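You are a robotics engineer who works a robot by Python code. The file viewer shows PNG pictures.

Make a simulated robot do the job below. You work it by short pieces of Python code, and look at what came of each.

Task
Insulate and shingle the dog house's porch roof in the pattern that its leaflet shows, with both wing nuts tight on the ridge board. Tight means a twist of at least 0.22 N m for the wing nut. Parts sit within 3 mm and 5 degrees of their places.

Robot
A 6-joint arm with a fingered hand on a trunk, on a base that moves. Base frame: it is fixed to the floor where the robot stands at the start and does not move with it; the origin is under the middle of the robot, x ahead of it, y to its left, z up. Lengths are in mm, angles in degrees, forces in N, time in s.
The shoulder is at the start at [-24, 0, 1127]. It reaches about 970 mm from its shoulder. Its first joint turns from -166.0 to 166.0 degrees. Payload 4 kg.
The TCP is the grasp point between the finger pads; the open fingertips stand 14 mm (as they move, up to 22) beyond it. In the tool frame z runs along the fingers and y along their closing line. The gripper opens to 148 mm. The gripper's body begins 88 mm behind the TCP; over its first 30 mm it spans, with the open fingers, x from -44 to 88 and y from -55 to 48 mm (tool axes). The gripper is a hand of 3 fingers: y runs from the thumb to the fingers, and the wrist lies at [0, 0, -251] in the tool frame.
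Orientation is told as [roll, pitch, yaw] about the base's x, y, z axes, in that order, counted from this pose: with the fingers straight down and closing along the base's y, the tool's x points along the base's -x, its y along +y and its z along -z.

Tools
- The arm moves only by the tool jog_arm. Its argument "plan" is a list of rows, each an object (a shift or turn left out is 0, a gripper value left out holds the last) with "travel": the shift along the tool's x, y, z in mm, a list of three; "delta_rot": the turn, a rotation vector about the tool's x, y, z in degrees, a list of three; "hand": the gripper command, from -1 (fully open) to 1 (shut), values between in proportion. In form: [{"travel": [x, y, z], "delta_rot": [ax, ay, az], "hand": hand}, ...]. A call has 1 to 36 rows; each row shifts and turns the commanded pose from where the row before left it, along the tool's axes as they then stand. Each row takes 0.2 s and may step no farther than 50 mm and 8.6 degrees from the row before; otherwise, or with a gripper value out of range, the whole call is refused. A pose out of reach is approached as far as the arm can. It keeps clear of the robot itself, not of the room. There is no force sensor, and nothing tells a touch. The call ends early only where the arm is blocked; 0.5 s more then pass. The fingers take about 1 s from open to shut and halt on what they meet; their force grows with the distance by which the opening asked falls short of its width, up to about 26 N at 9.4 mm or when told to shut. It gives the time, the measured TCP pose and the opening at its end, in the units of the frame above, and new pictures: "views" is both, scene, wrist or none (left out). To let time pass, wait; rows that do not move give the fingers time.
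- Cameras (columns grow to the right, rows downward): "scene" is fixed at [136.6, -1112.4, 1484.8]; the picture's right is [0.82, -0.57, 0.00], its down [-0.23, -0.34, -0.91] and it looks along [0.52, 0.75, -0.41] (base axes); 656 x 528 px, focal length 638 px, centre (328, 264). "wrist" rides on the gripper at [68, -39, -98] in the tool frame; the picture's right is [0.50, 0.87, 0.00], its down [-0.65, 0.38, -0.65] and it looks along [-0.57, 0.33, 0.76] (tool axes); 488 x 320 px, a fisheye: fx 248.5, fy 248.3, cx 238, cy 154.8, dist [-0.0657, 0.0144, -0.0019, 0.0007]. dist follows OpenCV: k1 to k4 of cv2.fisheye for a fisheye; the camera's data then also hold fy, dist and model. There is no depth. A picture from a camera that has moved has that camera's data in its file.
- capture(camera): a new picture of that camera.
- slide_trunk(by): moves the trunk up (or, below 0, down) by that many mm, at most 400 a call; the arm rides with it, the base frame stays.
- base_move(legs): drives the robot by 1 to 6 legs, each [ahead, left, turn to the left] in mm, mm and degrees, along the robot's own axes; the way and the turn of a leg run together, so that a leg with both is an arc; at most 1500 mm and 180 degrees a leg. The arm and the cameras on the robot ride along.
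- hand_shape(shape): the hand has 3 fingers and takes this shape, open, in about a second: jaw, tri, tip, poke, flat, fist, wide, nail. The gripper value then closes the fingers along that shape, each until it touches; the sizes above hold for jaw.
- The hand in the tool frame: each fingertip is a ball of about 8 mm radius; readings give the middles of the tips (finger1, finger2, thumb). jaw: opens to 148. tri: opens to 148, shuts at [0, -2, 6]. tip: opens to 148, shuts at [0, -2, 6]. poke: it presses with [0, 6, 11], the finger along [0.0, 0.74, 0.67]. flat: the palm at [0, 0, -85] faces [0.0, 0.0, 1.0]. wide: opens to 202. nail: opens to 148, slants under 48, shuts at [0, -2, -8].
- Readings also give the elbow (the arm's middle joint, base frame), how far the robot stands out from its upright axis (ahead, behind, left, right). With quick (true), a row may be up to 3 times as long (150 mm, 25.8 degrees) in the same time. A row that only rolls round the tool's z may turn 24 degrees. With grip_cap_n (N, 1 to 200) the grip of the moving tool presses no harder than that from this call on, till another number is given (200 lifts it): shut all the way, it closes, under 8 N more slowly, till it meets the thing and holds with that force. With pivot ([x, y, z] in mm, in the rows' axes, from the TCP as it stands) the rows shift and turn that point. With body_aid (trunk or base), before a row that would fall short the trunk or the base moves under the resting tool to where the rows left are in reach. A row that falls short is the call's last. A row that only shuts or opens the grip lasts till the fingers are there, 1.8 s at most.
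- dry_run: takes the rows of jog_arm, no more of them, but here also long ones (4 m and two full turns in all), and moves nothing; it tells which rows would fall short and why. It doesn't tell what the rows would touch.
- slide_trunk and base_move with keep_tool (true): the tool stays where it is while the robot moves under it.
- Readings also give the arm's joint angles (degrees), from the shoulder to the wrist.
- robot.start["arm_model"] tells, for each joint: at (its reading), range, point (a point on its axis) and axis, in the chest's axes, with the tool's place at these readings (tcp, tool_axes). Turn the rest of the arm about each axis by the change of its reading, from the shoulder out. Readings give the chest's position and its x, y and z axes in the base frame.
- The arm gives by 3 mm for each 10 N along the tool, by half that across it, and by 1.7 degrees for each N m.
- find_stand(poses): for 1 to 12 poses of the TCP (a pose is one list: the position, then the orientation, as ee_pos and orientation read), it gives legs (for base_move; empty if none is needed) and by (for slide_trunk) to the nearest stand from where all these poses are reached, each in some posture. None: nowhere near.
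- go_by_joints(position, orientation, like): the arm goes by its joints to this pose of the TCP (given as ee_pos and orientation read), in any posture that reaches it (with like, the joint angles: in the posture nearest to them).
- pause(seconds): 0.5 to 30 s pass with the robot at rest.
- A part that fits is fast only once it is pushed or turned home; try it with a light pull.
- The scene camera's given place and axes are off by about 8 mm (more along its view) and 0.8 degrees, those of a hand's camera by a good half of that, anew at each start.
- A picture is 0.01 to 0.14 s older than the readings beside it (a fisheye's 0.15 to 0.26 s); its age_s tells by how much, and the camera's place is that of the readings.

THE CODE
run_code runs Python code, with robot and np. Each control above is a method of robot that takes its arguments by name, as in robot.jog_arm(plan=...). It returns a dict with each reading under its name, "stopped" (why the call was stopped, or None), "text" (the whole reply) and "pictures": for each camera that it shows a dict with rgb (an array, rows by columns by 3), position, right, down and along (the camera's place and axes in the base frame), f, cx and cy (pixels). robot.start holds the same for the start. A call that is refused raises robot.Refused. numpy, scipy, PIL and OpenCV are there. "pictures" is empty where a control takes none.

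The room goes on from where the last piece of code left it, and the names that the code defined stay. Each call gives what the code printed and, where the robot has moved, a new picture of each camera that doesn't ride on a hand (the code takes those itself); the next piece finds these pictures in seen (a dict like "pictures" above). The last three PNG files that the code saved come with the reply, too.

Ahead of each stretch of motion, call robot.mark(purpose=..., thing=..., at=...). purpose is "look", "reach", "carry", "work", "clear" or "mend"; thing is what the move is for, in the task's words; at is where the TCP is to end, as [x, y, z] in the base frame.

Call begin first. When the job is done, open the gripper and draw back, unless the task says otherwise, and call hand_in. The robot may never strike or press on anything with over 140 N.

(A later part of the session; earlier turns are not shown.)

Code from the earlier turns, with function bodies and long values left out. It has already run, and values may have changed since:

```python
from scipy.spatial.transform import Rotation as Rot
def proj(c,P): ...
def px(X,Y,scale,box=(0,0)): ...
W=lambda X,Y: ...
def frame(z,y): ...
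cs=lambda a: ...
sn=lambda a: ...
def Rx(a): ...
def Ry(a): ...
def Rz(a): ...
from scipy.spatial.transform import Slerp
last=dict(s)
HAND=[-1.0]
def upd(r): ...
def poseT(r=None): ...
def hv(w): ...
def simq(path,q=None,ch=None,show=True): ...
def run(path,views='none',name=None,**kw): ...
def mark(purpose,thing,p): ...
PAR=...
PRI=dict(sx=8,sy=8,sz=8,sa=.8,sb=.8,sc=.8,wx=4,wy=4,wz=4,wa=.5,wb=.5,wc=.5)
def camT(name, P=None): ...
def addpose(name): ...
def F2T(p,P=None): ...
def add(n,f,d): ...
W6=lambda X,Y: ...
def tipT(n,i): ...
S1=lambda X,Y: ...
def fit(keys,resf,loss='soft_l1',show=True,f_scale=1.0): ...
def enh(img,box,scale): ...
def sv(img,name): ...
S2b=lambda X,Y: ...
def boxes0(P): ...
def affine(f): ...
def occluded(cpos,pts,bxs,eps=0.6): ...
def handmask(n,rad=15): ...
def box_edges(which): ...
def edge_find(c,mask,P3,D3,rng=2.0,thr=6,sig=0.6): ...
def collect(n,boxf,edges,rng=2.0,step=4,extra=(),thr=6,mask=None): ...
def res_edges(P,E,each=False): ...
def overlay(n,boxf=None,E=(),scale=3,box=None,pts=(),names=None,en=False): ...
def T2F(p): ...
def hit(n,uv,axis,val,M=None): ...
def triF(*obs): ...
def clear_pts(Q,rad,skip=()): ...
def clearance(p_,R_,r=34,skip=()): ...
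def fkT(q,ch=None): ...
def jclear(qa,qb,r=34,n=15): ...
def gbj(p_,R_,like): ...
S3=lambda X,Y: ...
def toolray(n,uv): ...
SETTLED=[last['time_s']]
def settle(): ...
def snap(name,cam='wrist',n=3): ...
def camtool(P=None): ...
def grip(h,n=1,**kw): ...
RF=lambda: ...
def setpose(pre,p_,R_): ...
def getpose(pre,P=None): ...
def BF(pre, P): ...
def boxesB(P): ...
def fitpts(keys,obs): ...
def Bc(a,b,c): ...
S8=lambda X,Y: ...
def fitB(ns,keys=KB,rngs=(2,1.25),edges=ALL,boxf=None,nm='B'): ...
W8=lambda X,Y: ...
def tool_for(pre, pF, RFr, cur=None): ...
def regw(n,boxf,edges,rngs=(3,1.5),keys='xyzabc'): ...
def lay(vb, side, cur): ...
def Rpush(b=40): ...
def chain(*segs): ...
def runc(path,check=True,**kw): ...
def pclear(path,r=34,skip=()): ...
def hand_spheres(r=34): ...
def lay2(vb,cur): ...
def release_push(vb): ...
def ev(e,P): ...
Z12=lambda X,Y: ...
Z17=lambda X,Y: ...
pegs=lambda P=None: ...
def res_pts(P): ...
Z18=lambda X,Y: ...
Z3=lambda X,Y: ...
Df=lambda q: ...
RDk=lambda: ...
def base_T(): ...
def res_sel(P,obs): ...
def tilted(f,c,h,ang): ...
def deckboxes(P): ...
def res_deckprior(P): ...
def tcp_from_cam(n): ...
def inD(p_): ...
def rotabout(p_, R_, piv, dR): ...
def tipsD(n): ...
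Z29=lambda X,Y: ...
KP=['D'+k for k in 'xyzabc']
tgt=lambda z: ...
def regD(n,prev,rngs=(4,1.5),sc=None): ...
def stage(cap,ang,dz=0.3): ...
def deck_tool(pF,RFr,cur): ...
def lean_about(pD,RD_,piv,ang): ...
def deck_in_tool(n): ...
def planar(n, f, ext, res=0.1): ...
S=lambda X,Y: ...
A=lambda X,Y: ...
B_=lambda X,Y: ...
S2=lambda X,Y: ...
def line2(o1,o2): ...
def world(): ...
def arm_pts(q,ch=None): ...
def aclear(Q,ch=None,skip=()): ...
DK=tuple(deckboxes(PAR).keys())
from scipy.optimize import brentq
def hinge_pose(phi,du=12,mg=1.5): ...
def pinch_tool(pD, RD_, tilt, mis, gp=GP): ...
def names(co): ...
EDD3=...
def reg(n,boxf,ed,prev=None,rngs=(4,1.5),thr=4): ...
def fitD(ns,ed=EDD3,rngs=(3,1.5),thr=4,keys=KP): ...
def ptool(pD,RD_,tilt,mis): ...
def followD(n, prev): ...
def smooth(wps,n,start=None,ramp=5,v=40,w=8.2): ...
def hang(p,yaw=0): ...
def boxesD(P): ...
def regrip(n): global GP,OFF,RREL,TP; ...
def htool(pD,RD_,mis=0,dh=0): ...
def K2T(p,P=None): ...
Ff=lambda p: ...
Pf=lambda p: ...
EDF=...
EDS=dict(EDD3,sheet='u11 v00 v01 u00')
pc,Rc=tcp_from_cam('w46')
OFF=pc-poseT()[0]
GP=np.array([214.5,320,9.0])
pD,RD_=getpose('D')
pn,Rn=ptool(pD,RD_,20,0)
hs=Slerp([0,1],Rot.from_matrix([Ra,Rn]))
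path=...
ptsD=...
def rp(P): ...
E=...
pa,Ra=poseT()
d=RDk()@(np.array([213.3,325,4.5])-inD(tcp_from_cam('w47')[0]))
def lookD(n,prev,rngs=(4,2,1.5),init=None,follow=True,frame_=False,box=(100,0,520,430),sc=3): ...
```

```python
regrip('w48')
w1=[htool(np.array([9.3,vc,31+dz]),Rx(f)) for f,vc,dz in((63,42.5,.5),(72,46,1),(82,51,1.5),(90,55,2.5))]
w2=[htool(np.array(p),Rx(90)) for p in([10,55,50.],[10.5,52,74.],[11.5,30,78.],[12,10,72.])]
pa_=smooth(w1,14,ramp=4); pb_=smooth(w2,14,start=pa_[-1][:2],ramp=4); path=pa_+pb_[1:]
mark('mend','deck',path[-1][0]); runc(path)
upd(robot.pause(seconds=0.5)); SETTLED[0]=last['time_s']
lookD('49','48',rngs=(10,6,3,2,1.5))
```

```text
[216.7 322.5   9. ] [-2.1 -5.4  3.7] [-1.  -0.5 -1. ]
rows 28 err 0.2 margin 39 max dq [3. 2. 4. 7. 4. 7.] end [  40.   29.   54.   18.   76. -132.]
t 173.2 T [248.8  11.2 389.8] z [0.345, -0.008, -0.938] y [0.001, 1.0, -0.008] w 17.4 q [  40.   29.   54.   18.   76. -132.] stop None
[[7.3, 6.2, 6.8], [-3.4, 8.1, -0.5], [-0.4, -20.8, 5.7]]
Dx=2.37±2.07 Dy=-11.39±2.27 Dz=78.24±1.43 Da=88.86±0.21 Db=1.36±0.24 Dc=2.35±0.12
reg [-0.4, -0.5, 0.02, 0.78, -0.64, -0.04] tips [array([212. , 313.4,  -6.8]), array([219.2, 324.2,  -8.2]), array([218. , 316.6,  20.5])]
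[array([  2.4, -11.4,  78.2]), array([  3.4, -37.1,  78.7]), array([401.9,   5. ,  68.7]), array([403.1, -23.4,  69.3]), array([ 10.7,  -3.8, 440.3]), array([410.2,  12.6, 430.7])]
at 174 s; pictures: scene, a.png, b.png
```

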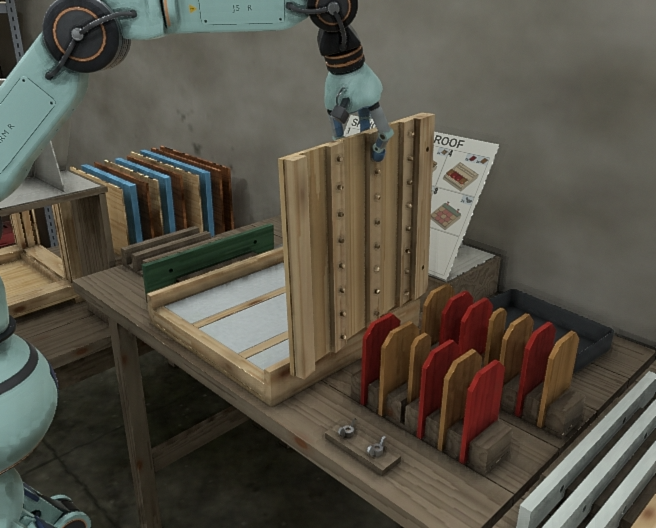

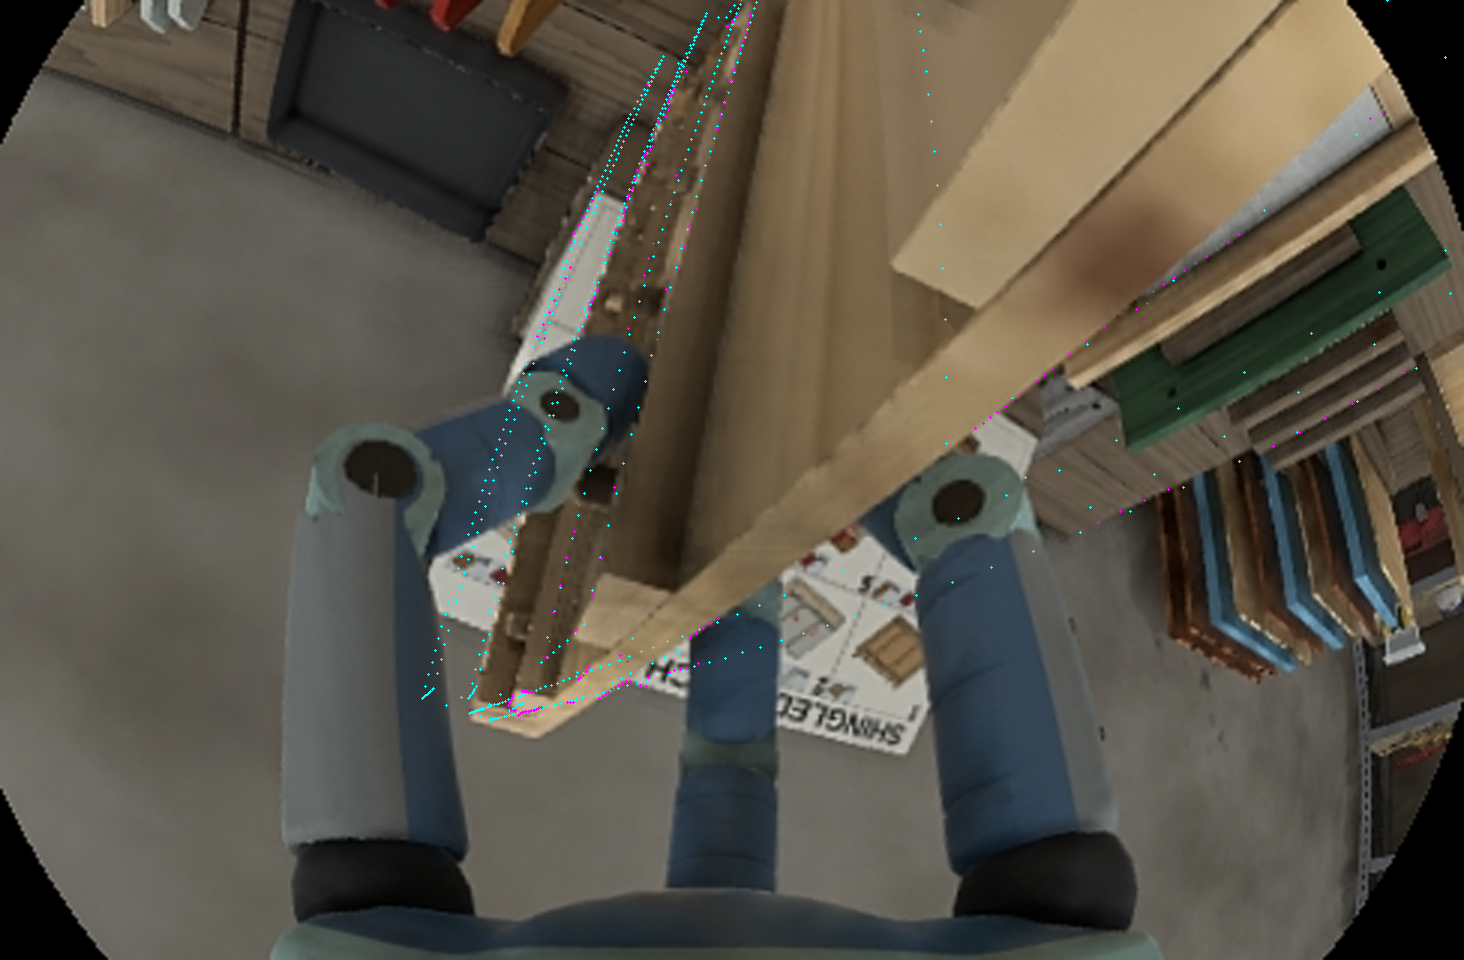

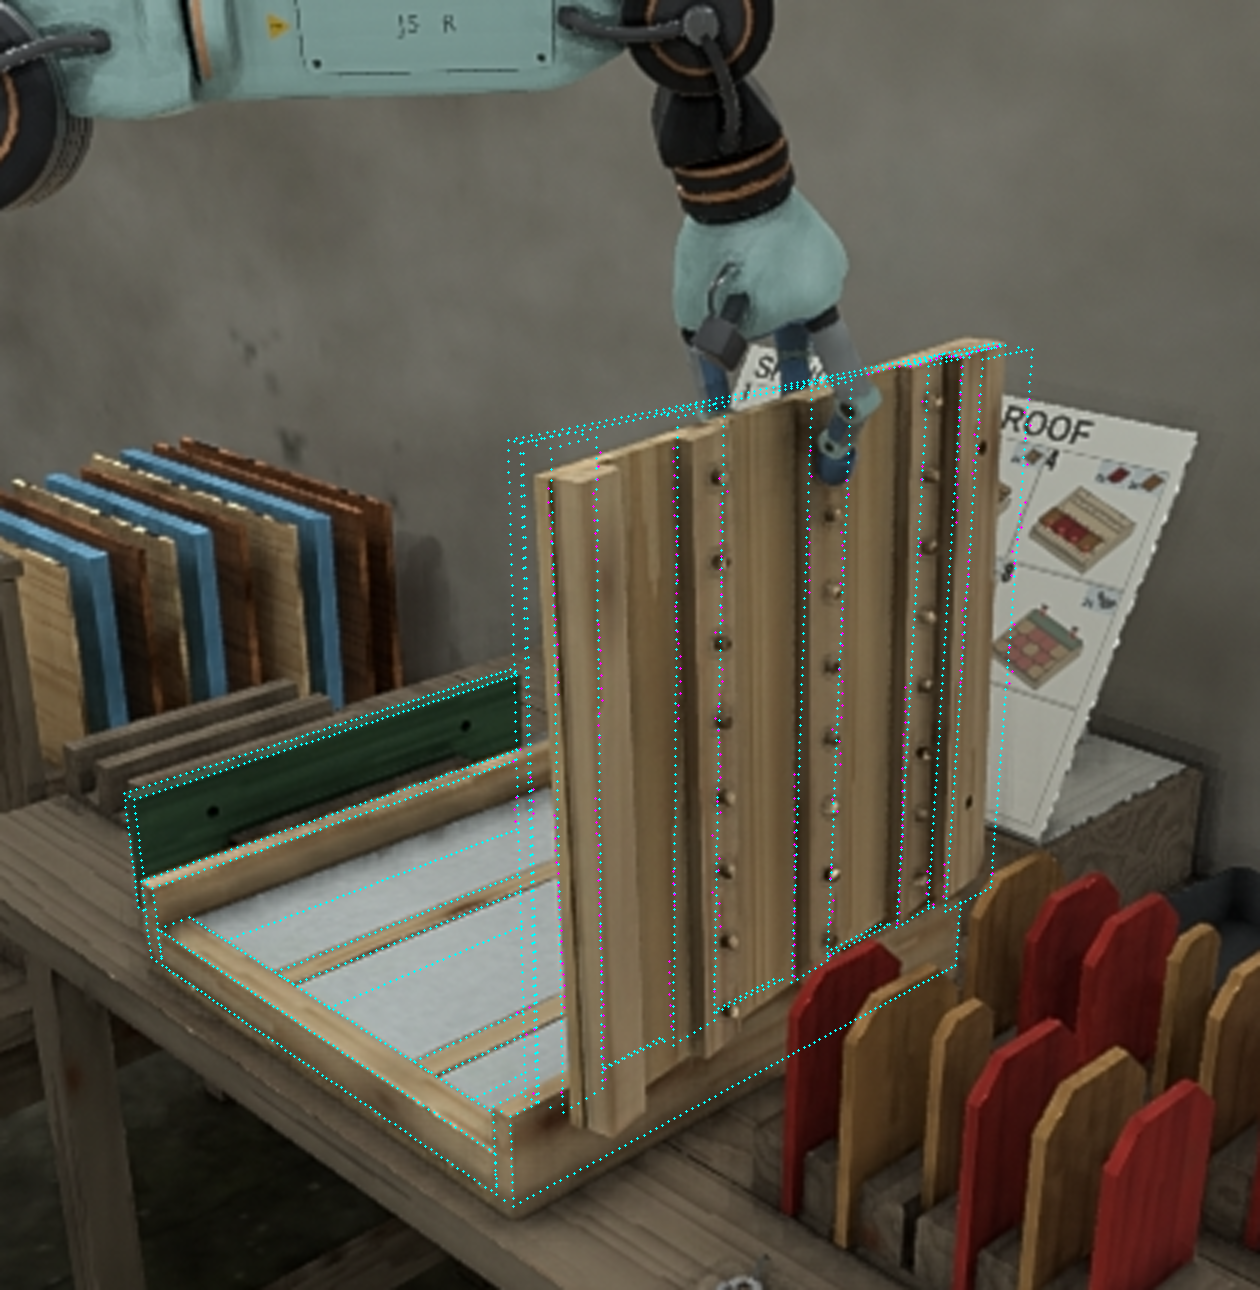

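```python
def refit(n,init,rngs=(10,6,3,2,1.5),box=(100,0,520,430),sc=3):
    w,s='w'+n,'s'+n; setpose('D',*init)
    for x in 'xyzabc': PAR[w+'_'+x]=0. 
    for i,rng in enumerate(rngs):
        E=collect(s,boxesD,EDS,rng,thr=4)+collect(w,deckboxes,EDD3,rng,thr=4); k=list(KP)
        if i>=len(rngs)-2: E+=collect(w,boxesD,dict(EDF,ridge='u01 u11'),2,thr=4); k+=[w+'_'+x for x in 'xyzabc']
        fit(k,lambda P:res_edges(P,E),show=i==len(rngs)-1)
    print('reg',[round(PAR[w+'_'+x],2) for x in 'xyzabc'],'tips',tipsD(w))
    sv(overlay(w,boxesD,E),'a.png'); sv(overlay(s,boxesD,E,scale=sc,box=box),'b.png')
    print([T2F(Df(q)).round(1) for q in[(0,0,0),(0,0,25.7),(400,0,0),(400,0,28.5),(0,362.2,0),(400,362.2,0)]])
g=np.array([12,10,72.])+Rx(90)@GP; Rn=Rz(12)@Rx(90)
refit('49',(g-Rn@GP,Rn))
```

```text
Dx=-2.75±0.63 Dy=-47.48±0.68 Dz=75.99±0.46 Da=88.89±0.06 Db=1.49±0.08 Dc=11.67±0.05
reg [-3.77, -1.64, -1.38, 0.25, -0.2, -0.14] tips [array([219.2, 314.8,  -5. ]), array([226.6, 325.6,  -5.2]), array([220.7, 318.1,  22.9])]
[array([ -2.7, -47.5,  76. ]), array([  2.5, -72.6,  76.5]), array([388.9,  33.4,  65.6]), array([394.6,   5.5,  66.1]), array([  5.1, -38.7, 438. ]), array([396.7,  42.2, 427.6])]
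at 174 s; pictures: a.png, b.png
```

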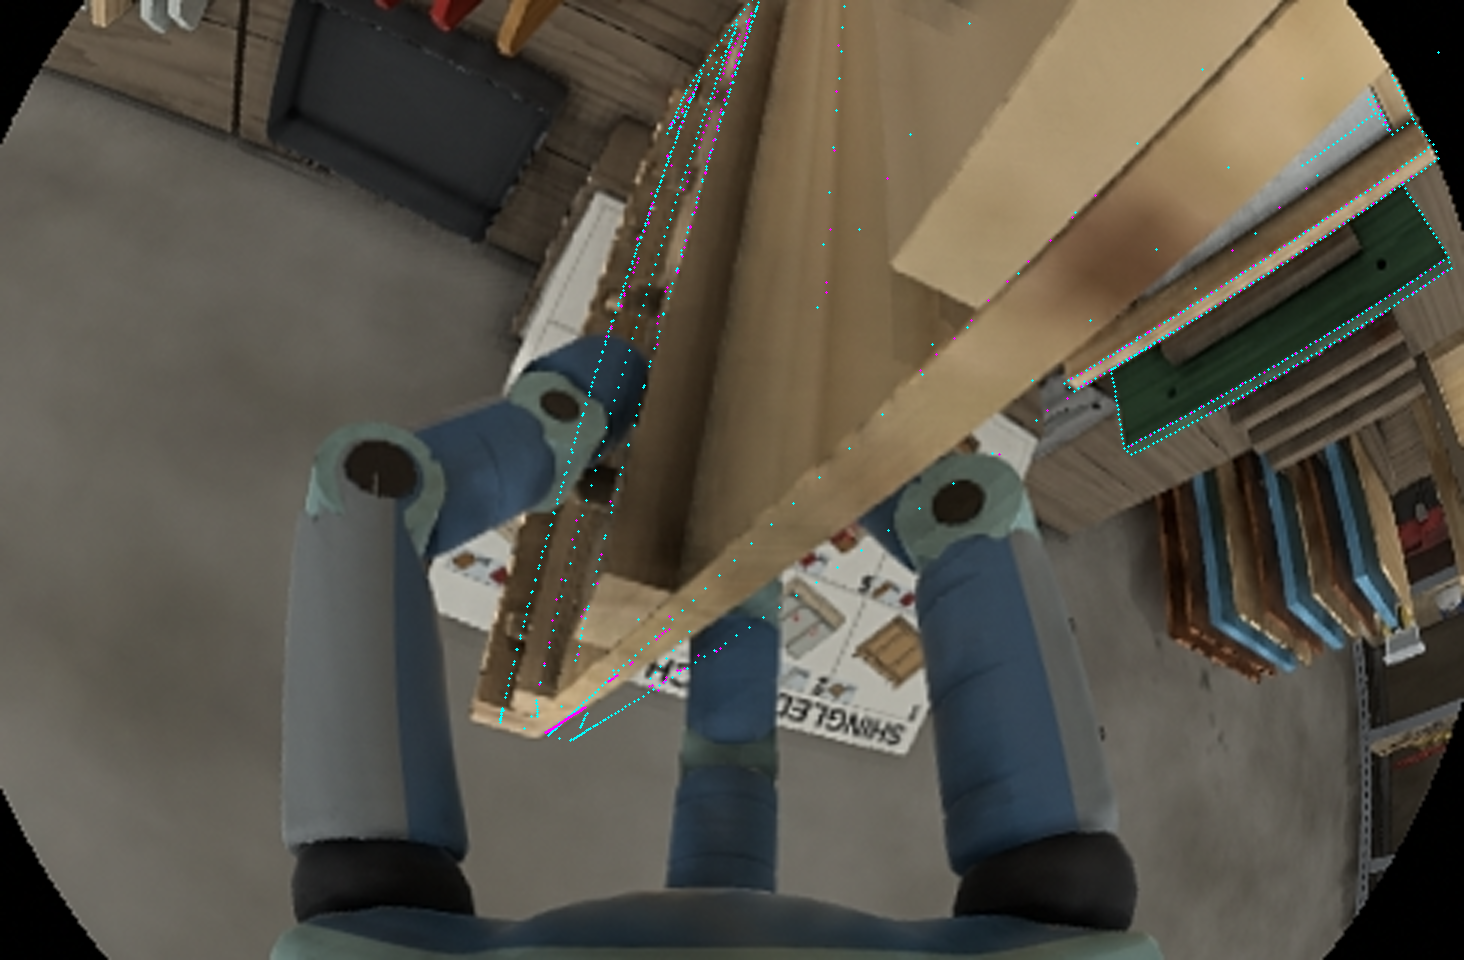

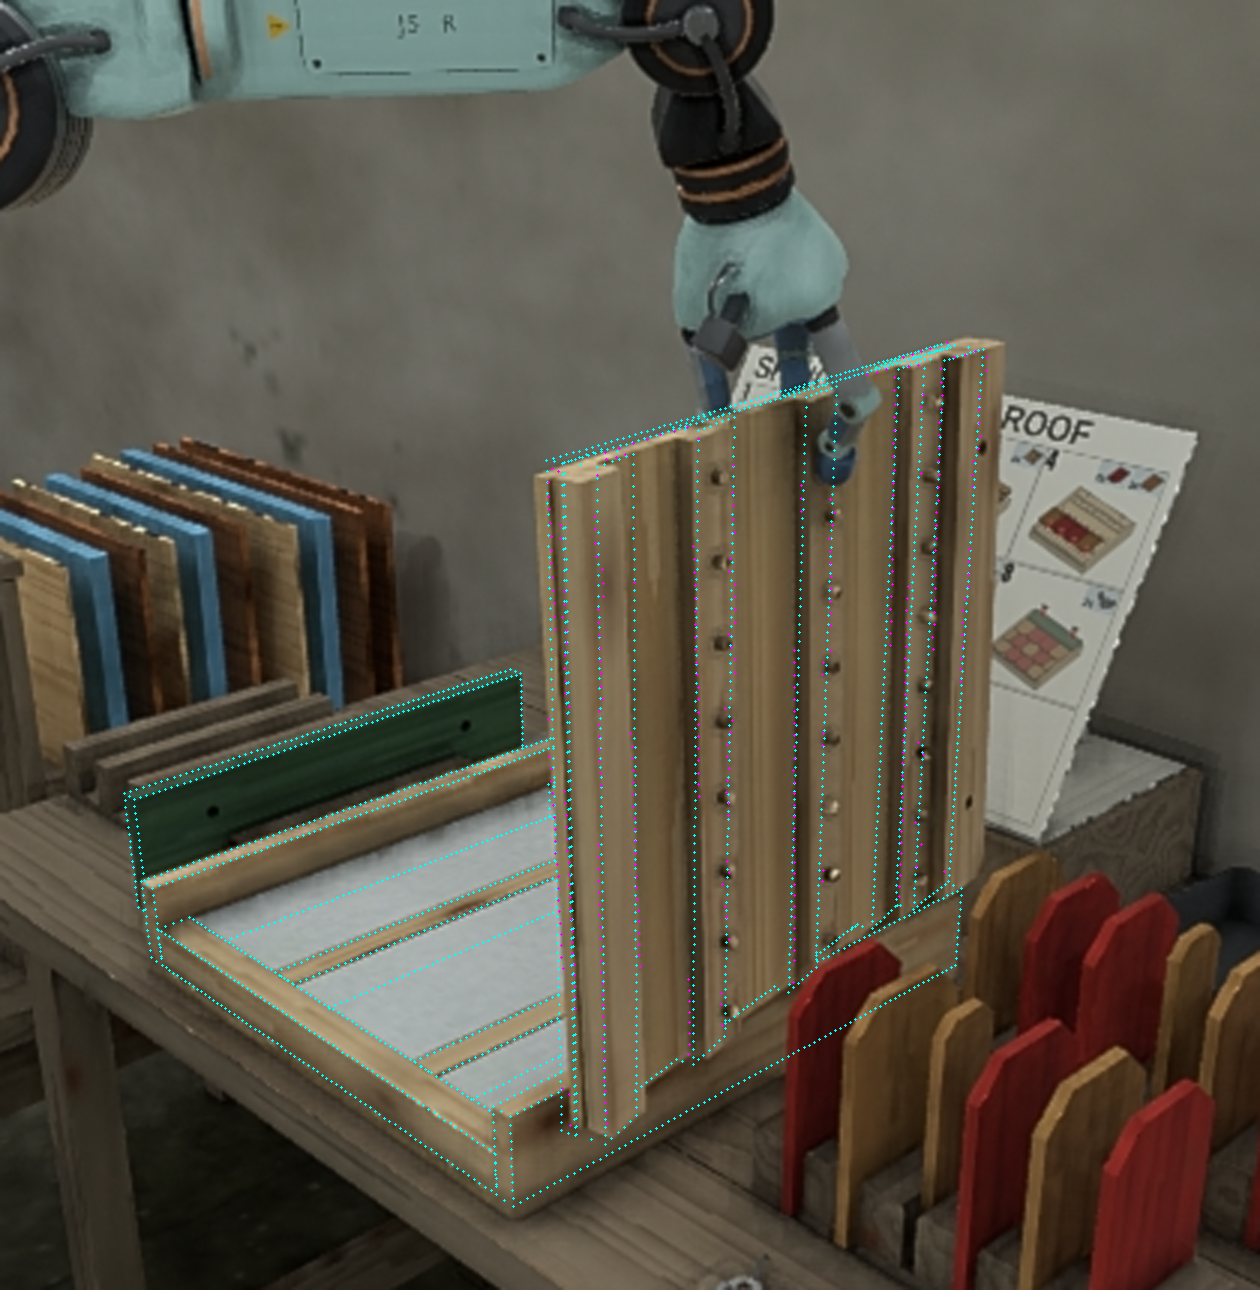

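```python
S3=lambda X,Y:px(X,Y,3,(100,0))
def ptfit(obs):
    fitpts(KP,[(n,(lambda P,q=q:BF('D',P)(q)),np.array(uv)) for n,q,uv in obs])
for x in 'xyzabc': PAR['w49_'+x]=0.
ptfit([('s49',(0,362.2,0),S3(535,475)),('s49',(377.6,301.4,28.5),S3(982,447)),('s49',(377.6,60.8,28.5),S3(968,803)),('s49',(400.5,362.2,28.5),S3(1004,342)),('s49',(2.7,0,26.9),S3(607,1136)),
 ('w49',(134.7,362.2,16.8),W(893,264)),('w49',(134.7,362.2,8.9),W(976,307)),('w49',(202,362.2,19.7),W(603,574)),('w49',(202,362.2,8.9),W(675,592)),('w49',(400.5,362.2,28.5),W(472,720)),('w49',(400.5,362.2,0),W(540,738))])
refit('49',getpose('D'),rngs=(3,2,1.5))
```

```text
Dx=16.77±1.16 Dy=-30.73±2.22 Dz=62.81±0.74 Da=88.58±0.32 Db=-0.84±0.15 Dc=8.06±0.17
Dx=16.66±0.53 Dy=-32.44±0.59 Dz=64.09±0.25 Da=88.24±0.03 Db=-0.69±0.04 Dc=7.87±0.03
reg [0.14, -0.27, 1.03, -0.04, 0.16, 0.1] tips [array([212.7, 320.9,  -4.9]), array([220.5, 331.4,  -5.6]), array([216.3, 323.9,  22.8])]
[array([ 16.7, -32.4,  64.1]), array([ 20.2, -57.9,  64.9]), array([412.9,  22.3,  68.9]), array([416.8,  -5.9,  69.8]), array([ 10.8, -22. , 426.1]), array([407. ,  32.7, 430.9])]
at 174 s; pictures: a.png, b.png
```

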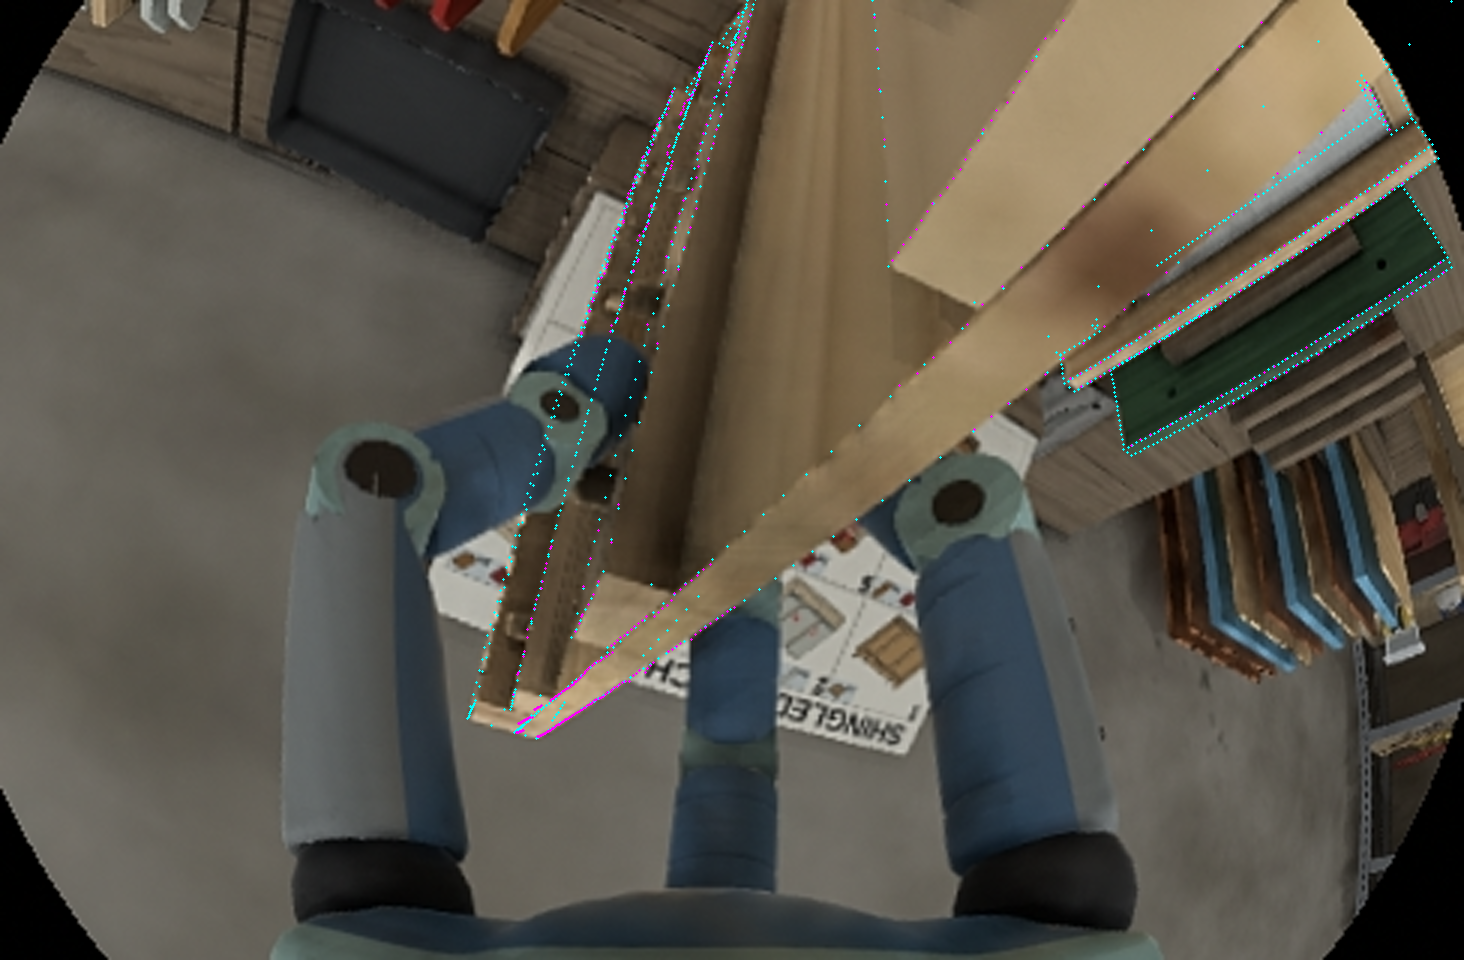

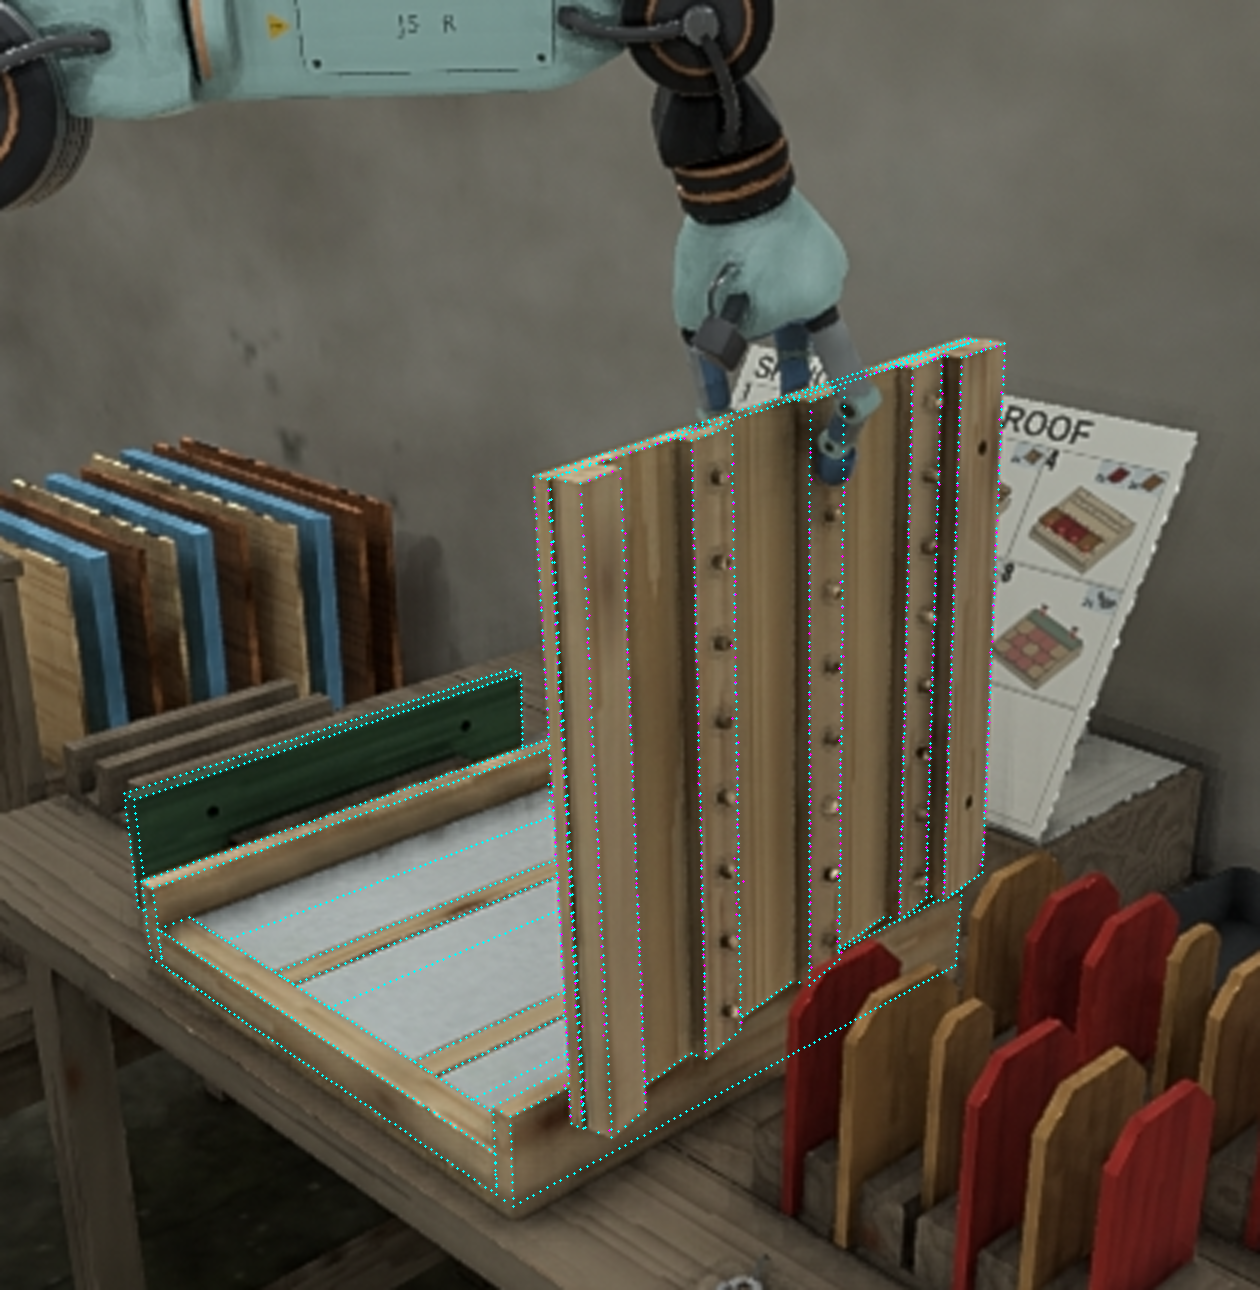

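```python
cur=poseT(); pD,RD_=getpose('D')
wps=[hang([15,-14,68],4),hang([12.5,10,66.5],0)]
path=smooth(wps,10,ramp=4); mark('mend','deck',path[-1][0]); runc(path)
upd(robot.pause(seconds=0.5)); SETTLED[0]=last['time_s']
lookD('50','49',rngs=(5,3,2,1.5))
```

```text
rows 10 err 0.0 margin 39 max dq [0. 1. 1. 1. 1. 2.] end [  38.   25.   59.   15.   72. -122.]
t 176.0 T [250.3  25.4 393. ] z [0.339, -0.057, -0.939] y [0.135, 0.991, -0.011] w 17.5 q [  38.   26.   59.   15.   72. -122.] stop None
[[6.0, 5.9, 7.1], [-3.9, 6.5, 0.3], [-0.4, -20.8, 5.7]]
Dx=9.57±0.84 Dy=20.40±0.95 Dz=68.98±0.41 Da=88.64±0.06 Db=-0.23±0.06 Dc=-2.12±0.07
reg [1.64, -2.35, 0.78, 0.09, 0.26, 0.25] tips [array([215.2, 320.6,  -4.8]), array([222.3, 330.3,  -4.8]), array([218.7, 323.8,  22.3])]
[array([ 9.6, 20.4, 69. ]), array([ 8.6, -5.3, 69.6]), array([409.3,   5.6,  70.6]), array([408.2, -22.8,  71.3]), array([  8.4,  29.1, 431.1]), array([408.2,  14.3, 432.7])]
at 177 s; pictures: scene, a.png, b.png
```

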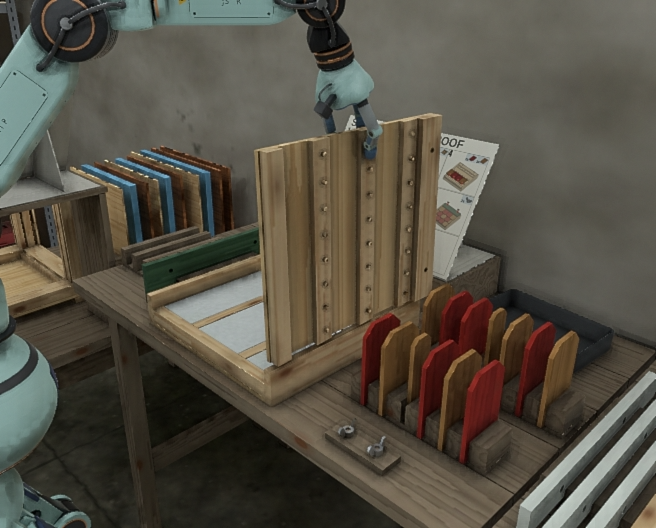

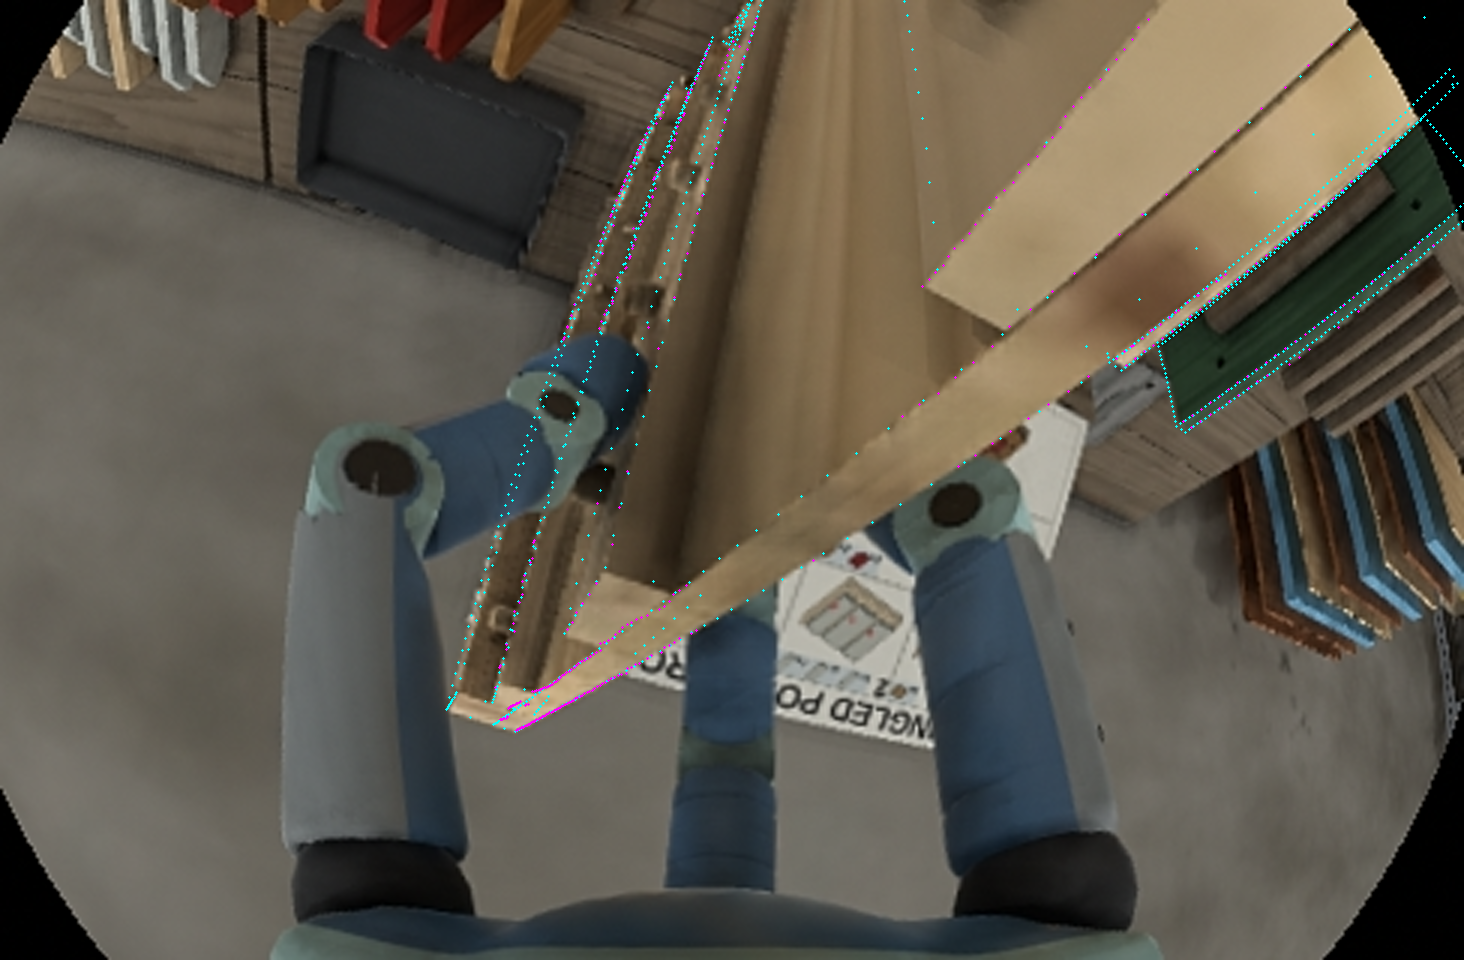

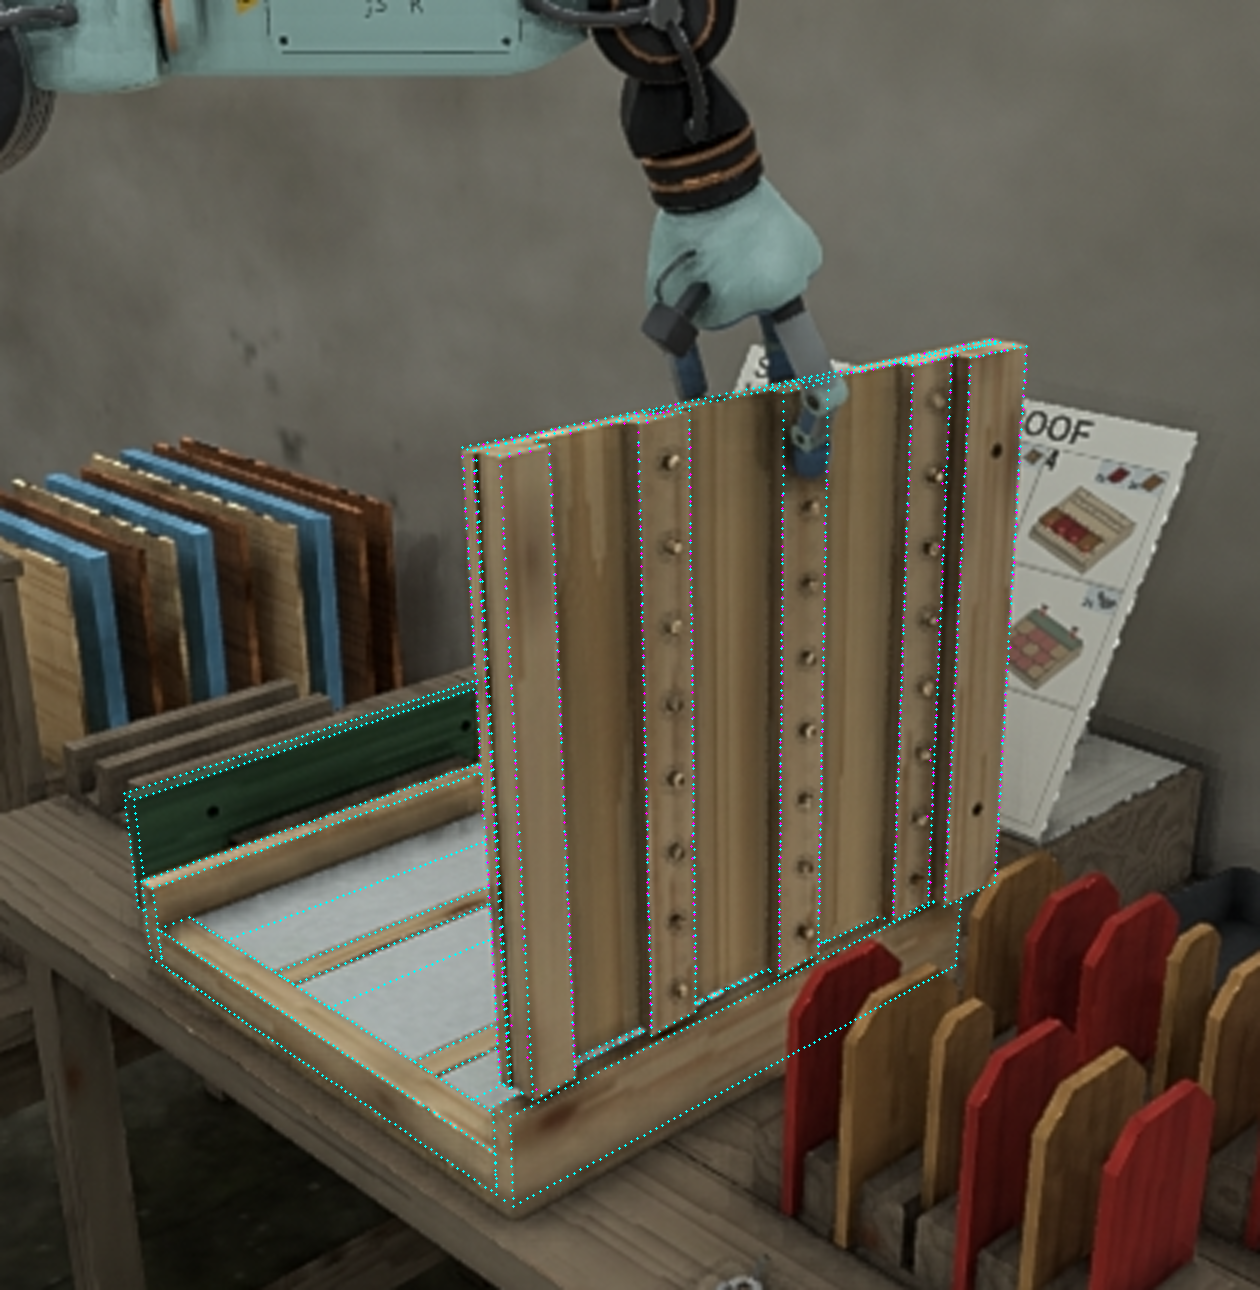

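```python
cur=poseT(); pD,RD_=getpose('D')
wps=[hang([11.5,11,67],-.2),hang([12,10,60],0)]
path=smooth(wps,9,ramp=3); mark('mend','deck',path[-1][0]); runc(path)
lookD('51','50',rngs=(5,3,2,1.5))
```

```text
rows 9 err 0.0 margin 42 max dq [0. 0. 0. 0. 0. 1.] end [  39.   26.   59.   15.   72. -125.]
t 178.5 T [251.4  24.2 384.6] z [0.341, -0.044, -0.939] y [0.101, 0.995, -0.01] w 17.1 q [  38.   26.   59.   15.   72. -125.] stop None
[[5.1, 6.9, 6.7], [-2.9, 6.8, 0.9], [-0.4, -20.8, 5.7]]
Dx=10.99±1.01 Dy=21.95±1.15 Dz=61.10±0.39 Da=88.91±0.04 Db=-0.15±0.04 Dc=-2.76±0.08
reg [0.48, -1.22, 0.92, 0.03, 0.0, 0.12] tips [array([213.8, 321.3,  -5.5]), array([219.4, 329.5,  -5.1]), array([217.7, 323.9,  22.4])]
[array([11. , 21.9, 61.1]), array([ 9.7, -3.7, 61.6]), array([410.5,   2.7,  62.2]), array([409.1, -25.8,  62.7]), array([ 10.4,  28.9, 423.2]), array([409.9,   9.6, 424.3])]
at 179 s; pictures: scene, a.png, b.png
```

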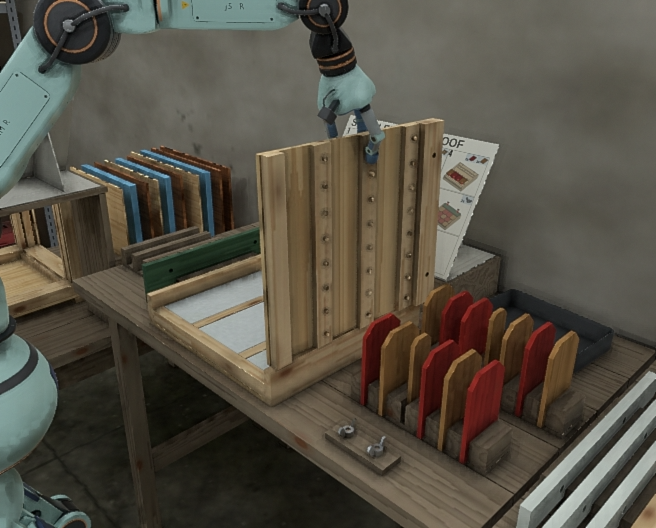

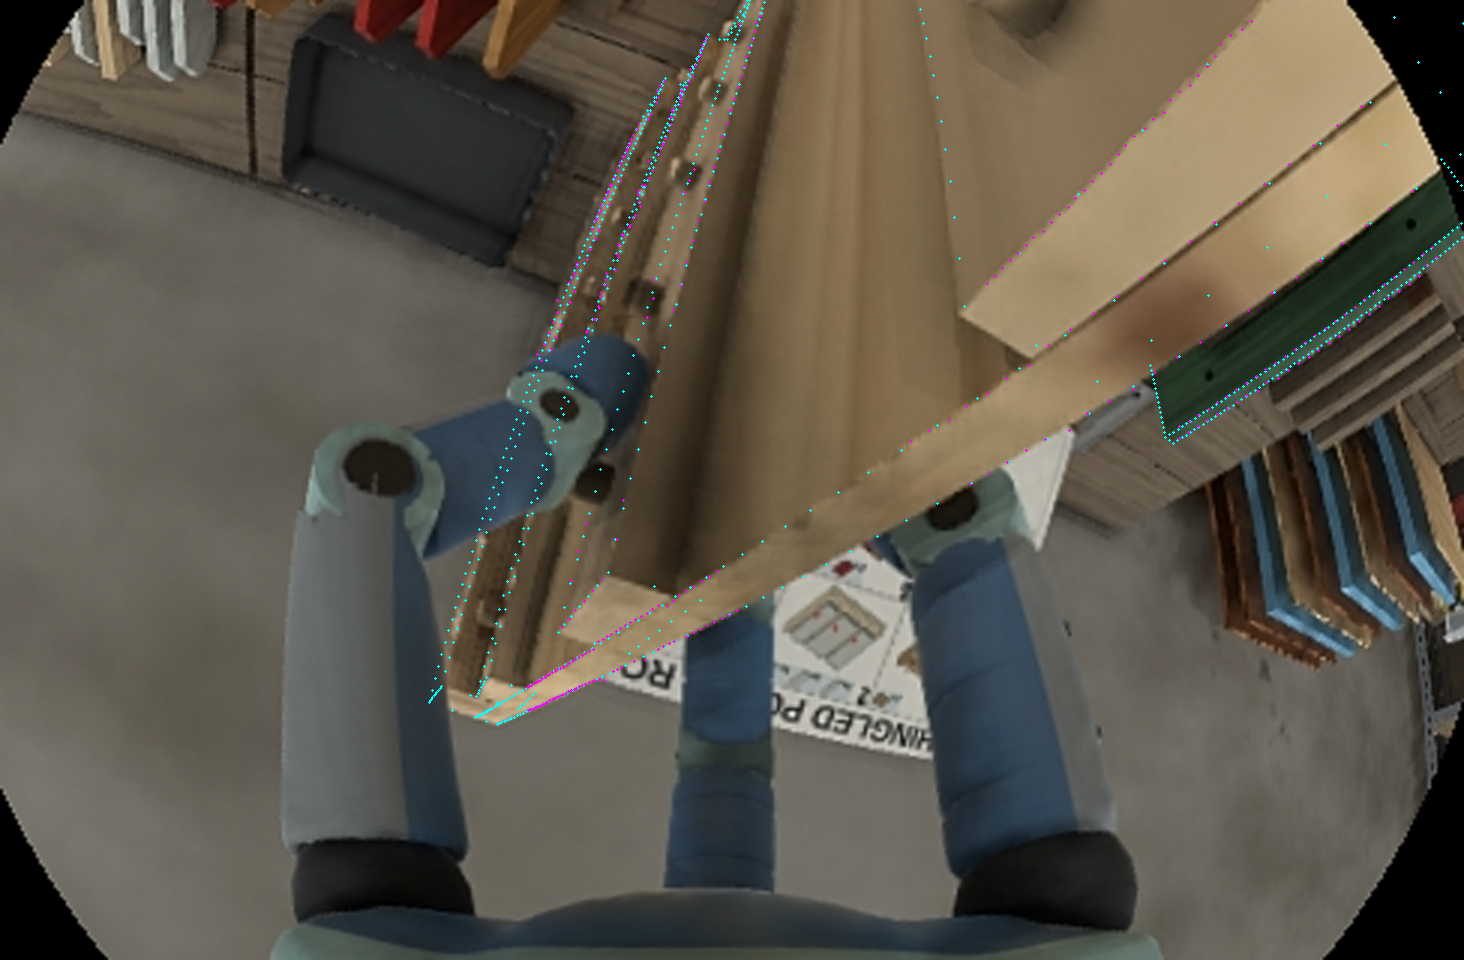

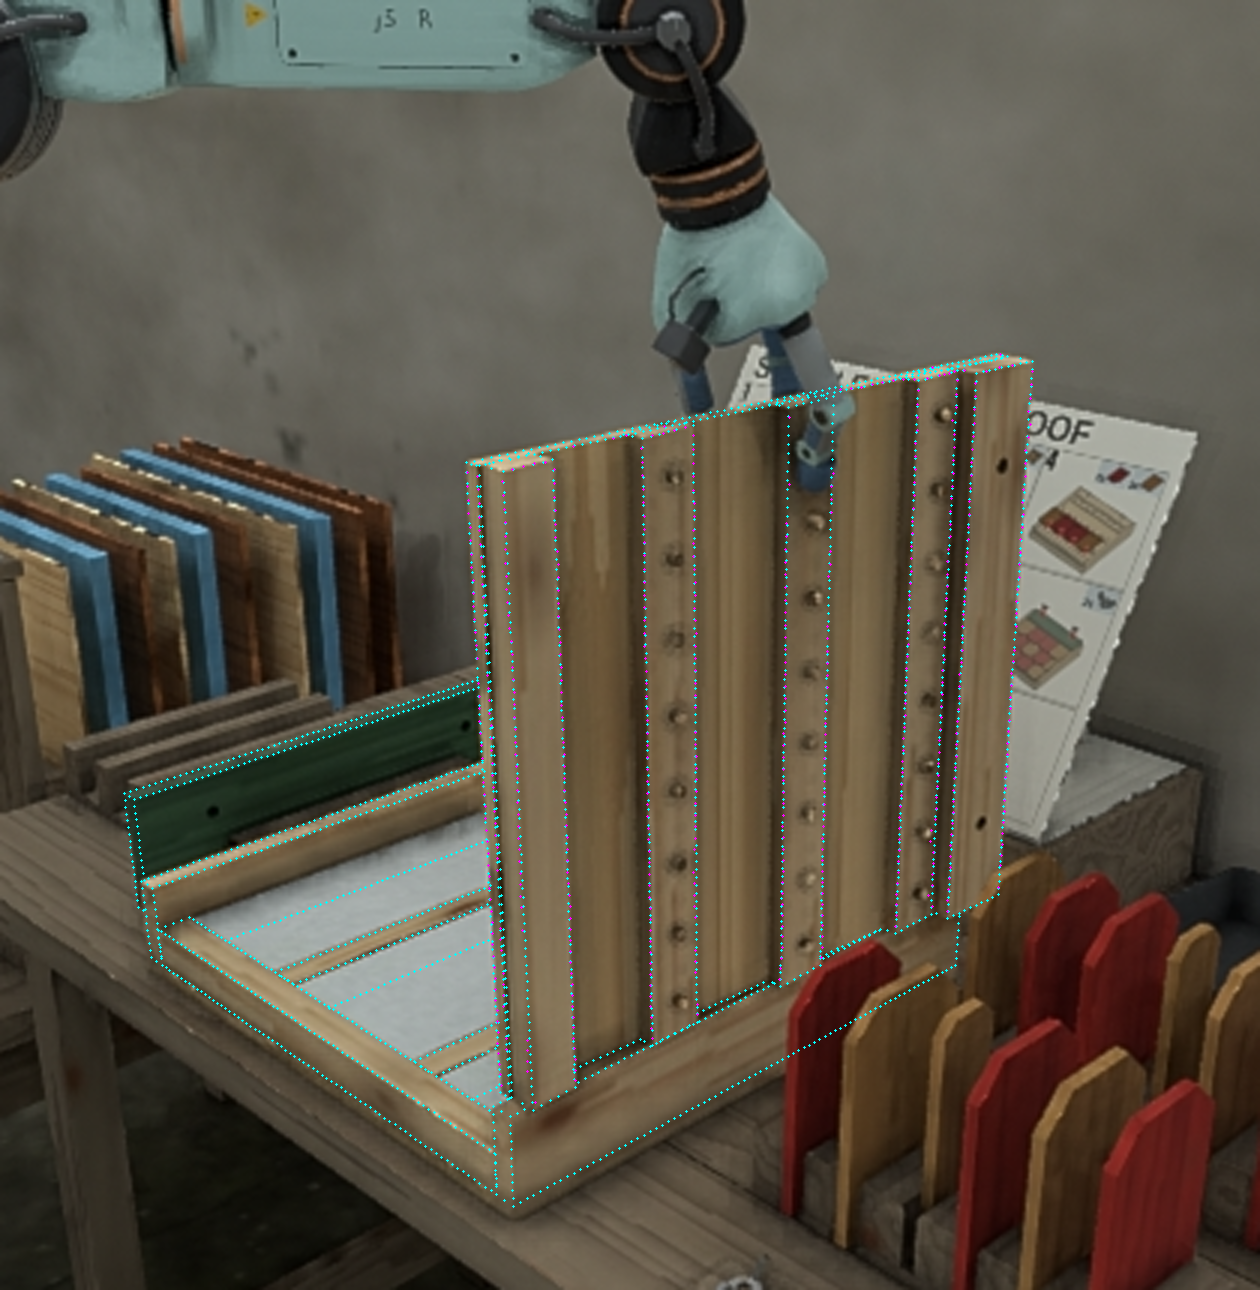

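```python
regrip('w51'); pD,RD_=getpose('D'); cm=pD+RD_@np.array([214,0,0.]); print(cm)
def hinge2(phi,yaw,vc=11.3,h0=61.5):
    # lower corner line on the side board; the back rides up on the right stud
    c0=np.array([cm[0],vc,h0])-Rz(yaw)@np.array([214,0,0.]); Rf=lambda th:Rz(yaw)@Ry(-th)@Rx(phi)
    def gap(th):
        n=Rf(th)[:,2]; s=np.array([PAR['su'],PAR['sv1'],PAR['sh']+1.2]); return -(n@(s-c0)+4*np.hypot(n[0],n[1]))
    return c0,Rf(0 if gap(0)>=0 else brentq(gap,0,20))
w2=[htool(*hinge2(f,y),m) for f,y,m in((84,-2.76,0),(72,-2.76,0),(60,-2.76,0),(48,-2.6,1),(38,-1.8,3),(29,-.7,6),(21,0,9),(13,0,13))]
path=smooth(w2,27,ramp=5)
Q,e=simq(path); print(pclear(path,skip=DK),aclear(Q,skip=DK),max(np.linalg.norm(a[0]-b[0]) for a,b in zip(path[:-1],path[1:])))
mark('carry','deck',path[-1][0]); runc(path)
lookD('52','51',init=hinge2(13,0),rngs=(6,3,2,1.5),box=(130,120,460,420),sc=4)
```

```text
[217.2 324.6   8.6] [ 0.3 -7.   4.8] [-0.8 -1.6 -0.3]
[224.7  11.6  61.7]
rows 27 err 0.2 margin 43 max dq [4. 3. 4. 7. 4. 8.] end [-21.  41. 102. -80.  72. -19.]
(59.7, 'sideL', 4) (110.0, 'ridge', 13) 19.956420352350875
rows 27 err 0.2 margin 43 max dq [4. 3. 4. 7. 4. 8.] end [-21.  41. 102. -80.  72. -19.]
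t 184.7 T [255.3 340.6 137.3] z [0.335, -0.86, -0.384] y [0.067, 0.429, -0.901] w 18.6 q [-21.  41. 102. -80.  72. -19.] stop None
[[3.5, 9.3, 6.3], [-5.4, 11.2, 1.2], [-0.3, -17.3, 3.7]]
Dx=11.48±0.47 Dy=16.52±0.34 Dz=50.90±0.57 Da=14.59±0.10 Db=-2.62±0.05 Dc=-0.20±0.10
reg [-1.93, -0.89, 2.86, 0.19, 0.44, 0.1] tips [array([212.3, 323.5,  -8.4]), array([219. , 331.5,  -8.7]), array([214.8, 322. ,  18.4])]
[array([11.5, 16.5, 50.9]), array([10.3, 10.1, 75.7]), array([411.1,  15.1,  69.2]), array([409.8,   7.9,  96.7]), array([  8.6, 367.1, 142. ]), array([408.1, 365.6, 160.3])]
at 185 s; pictures: scene, a.png, b.png
```

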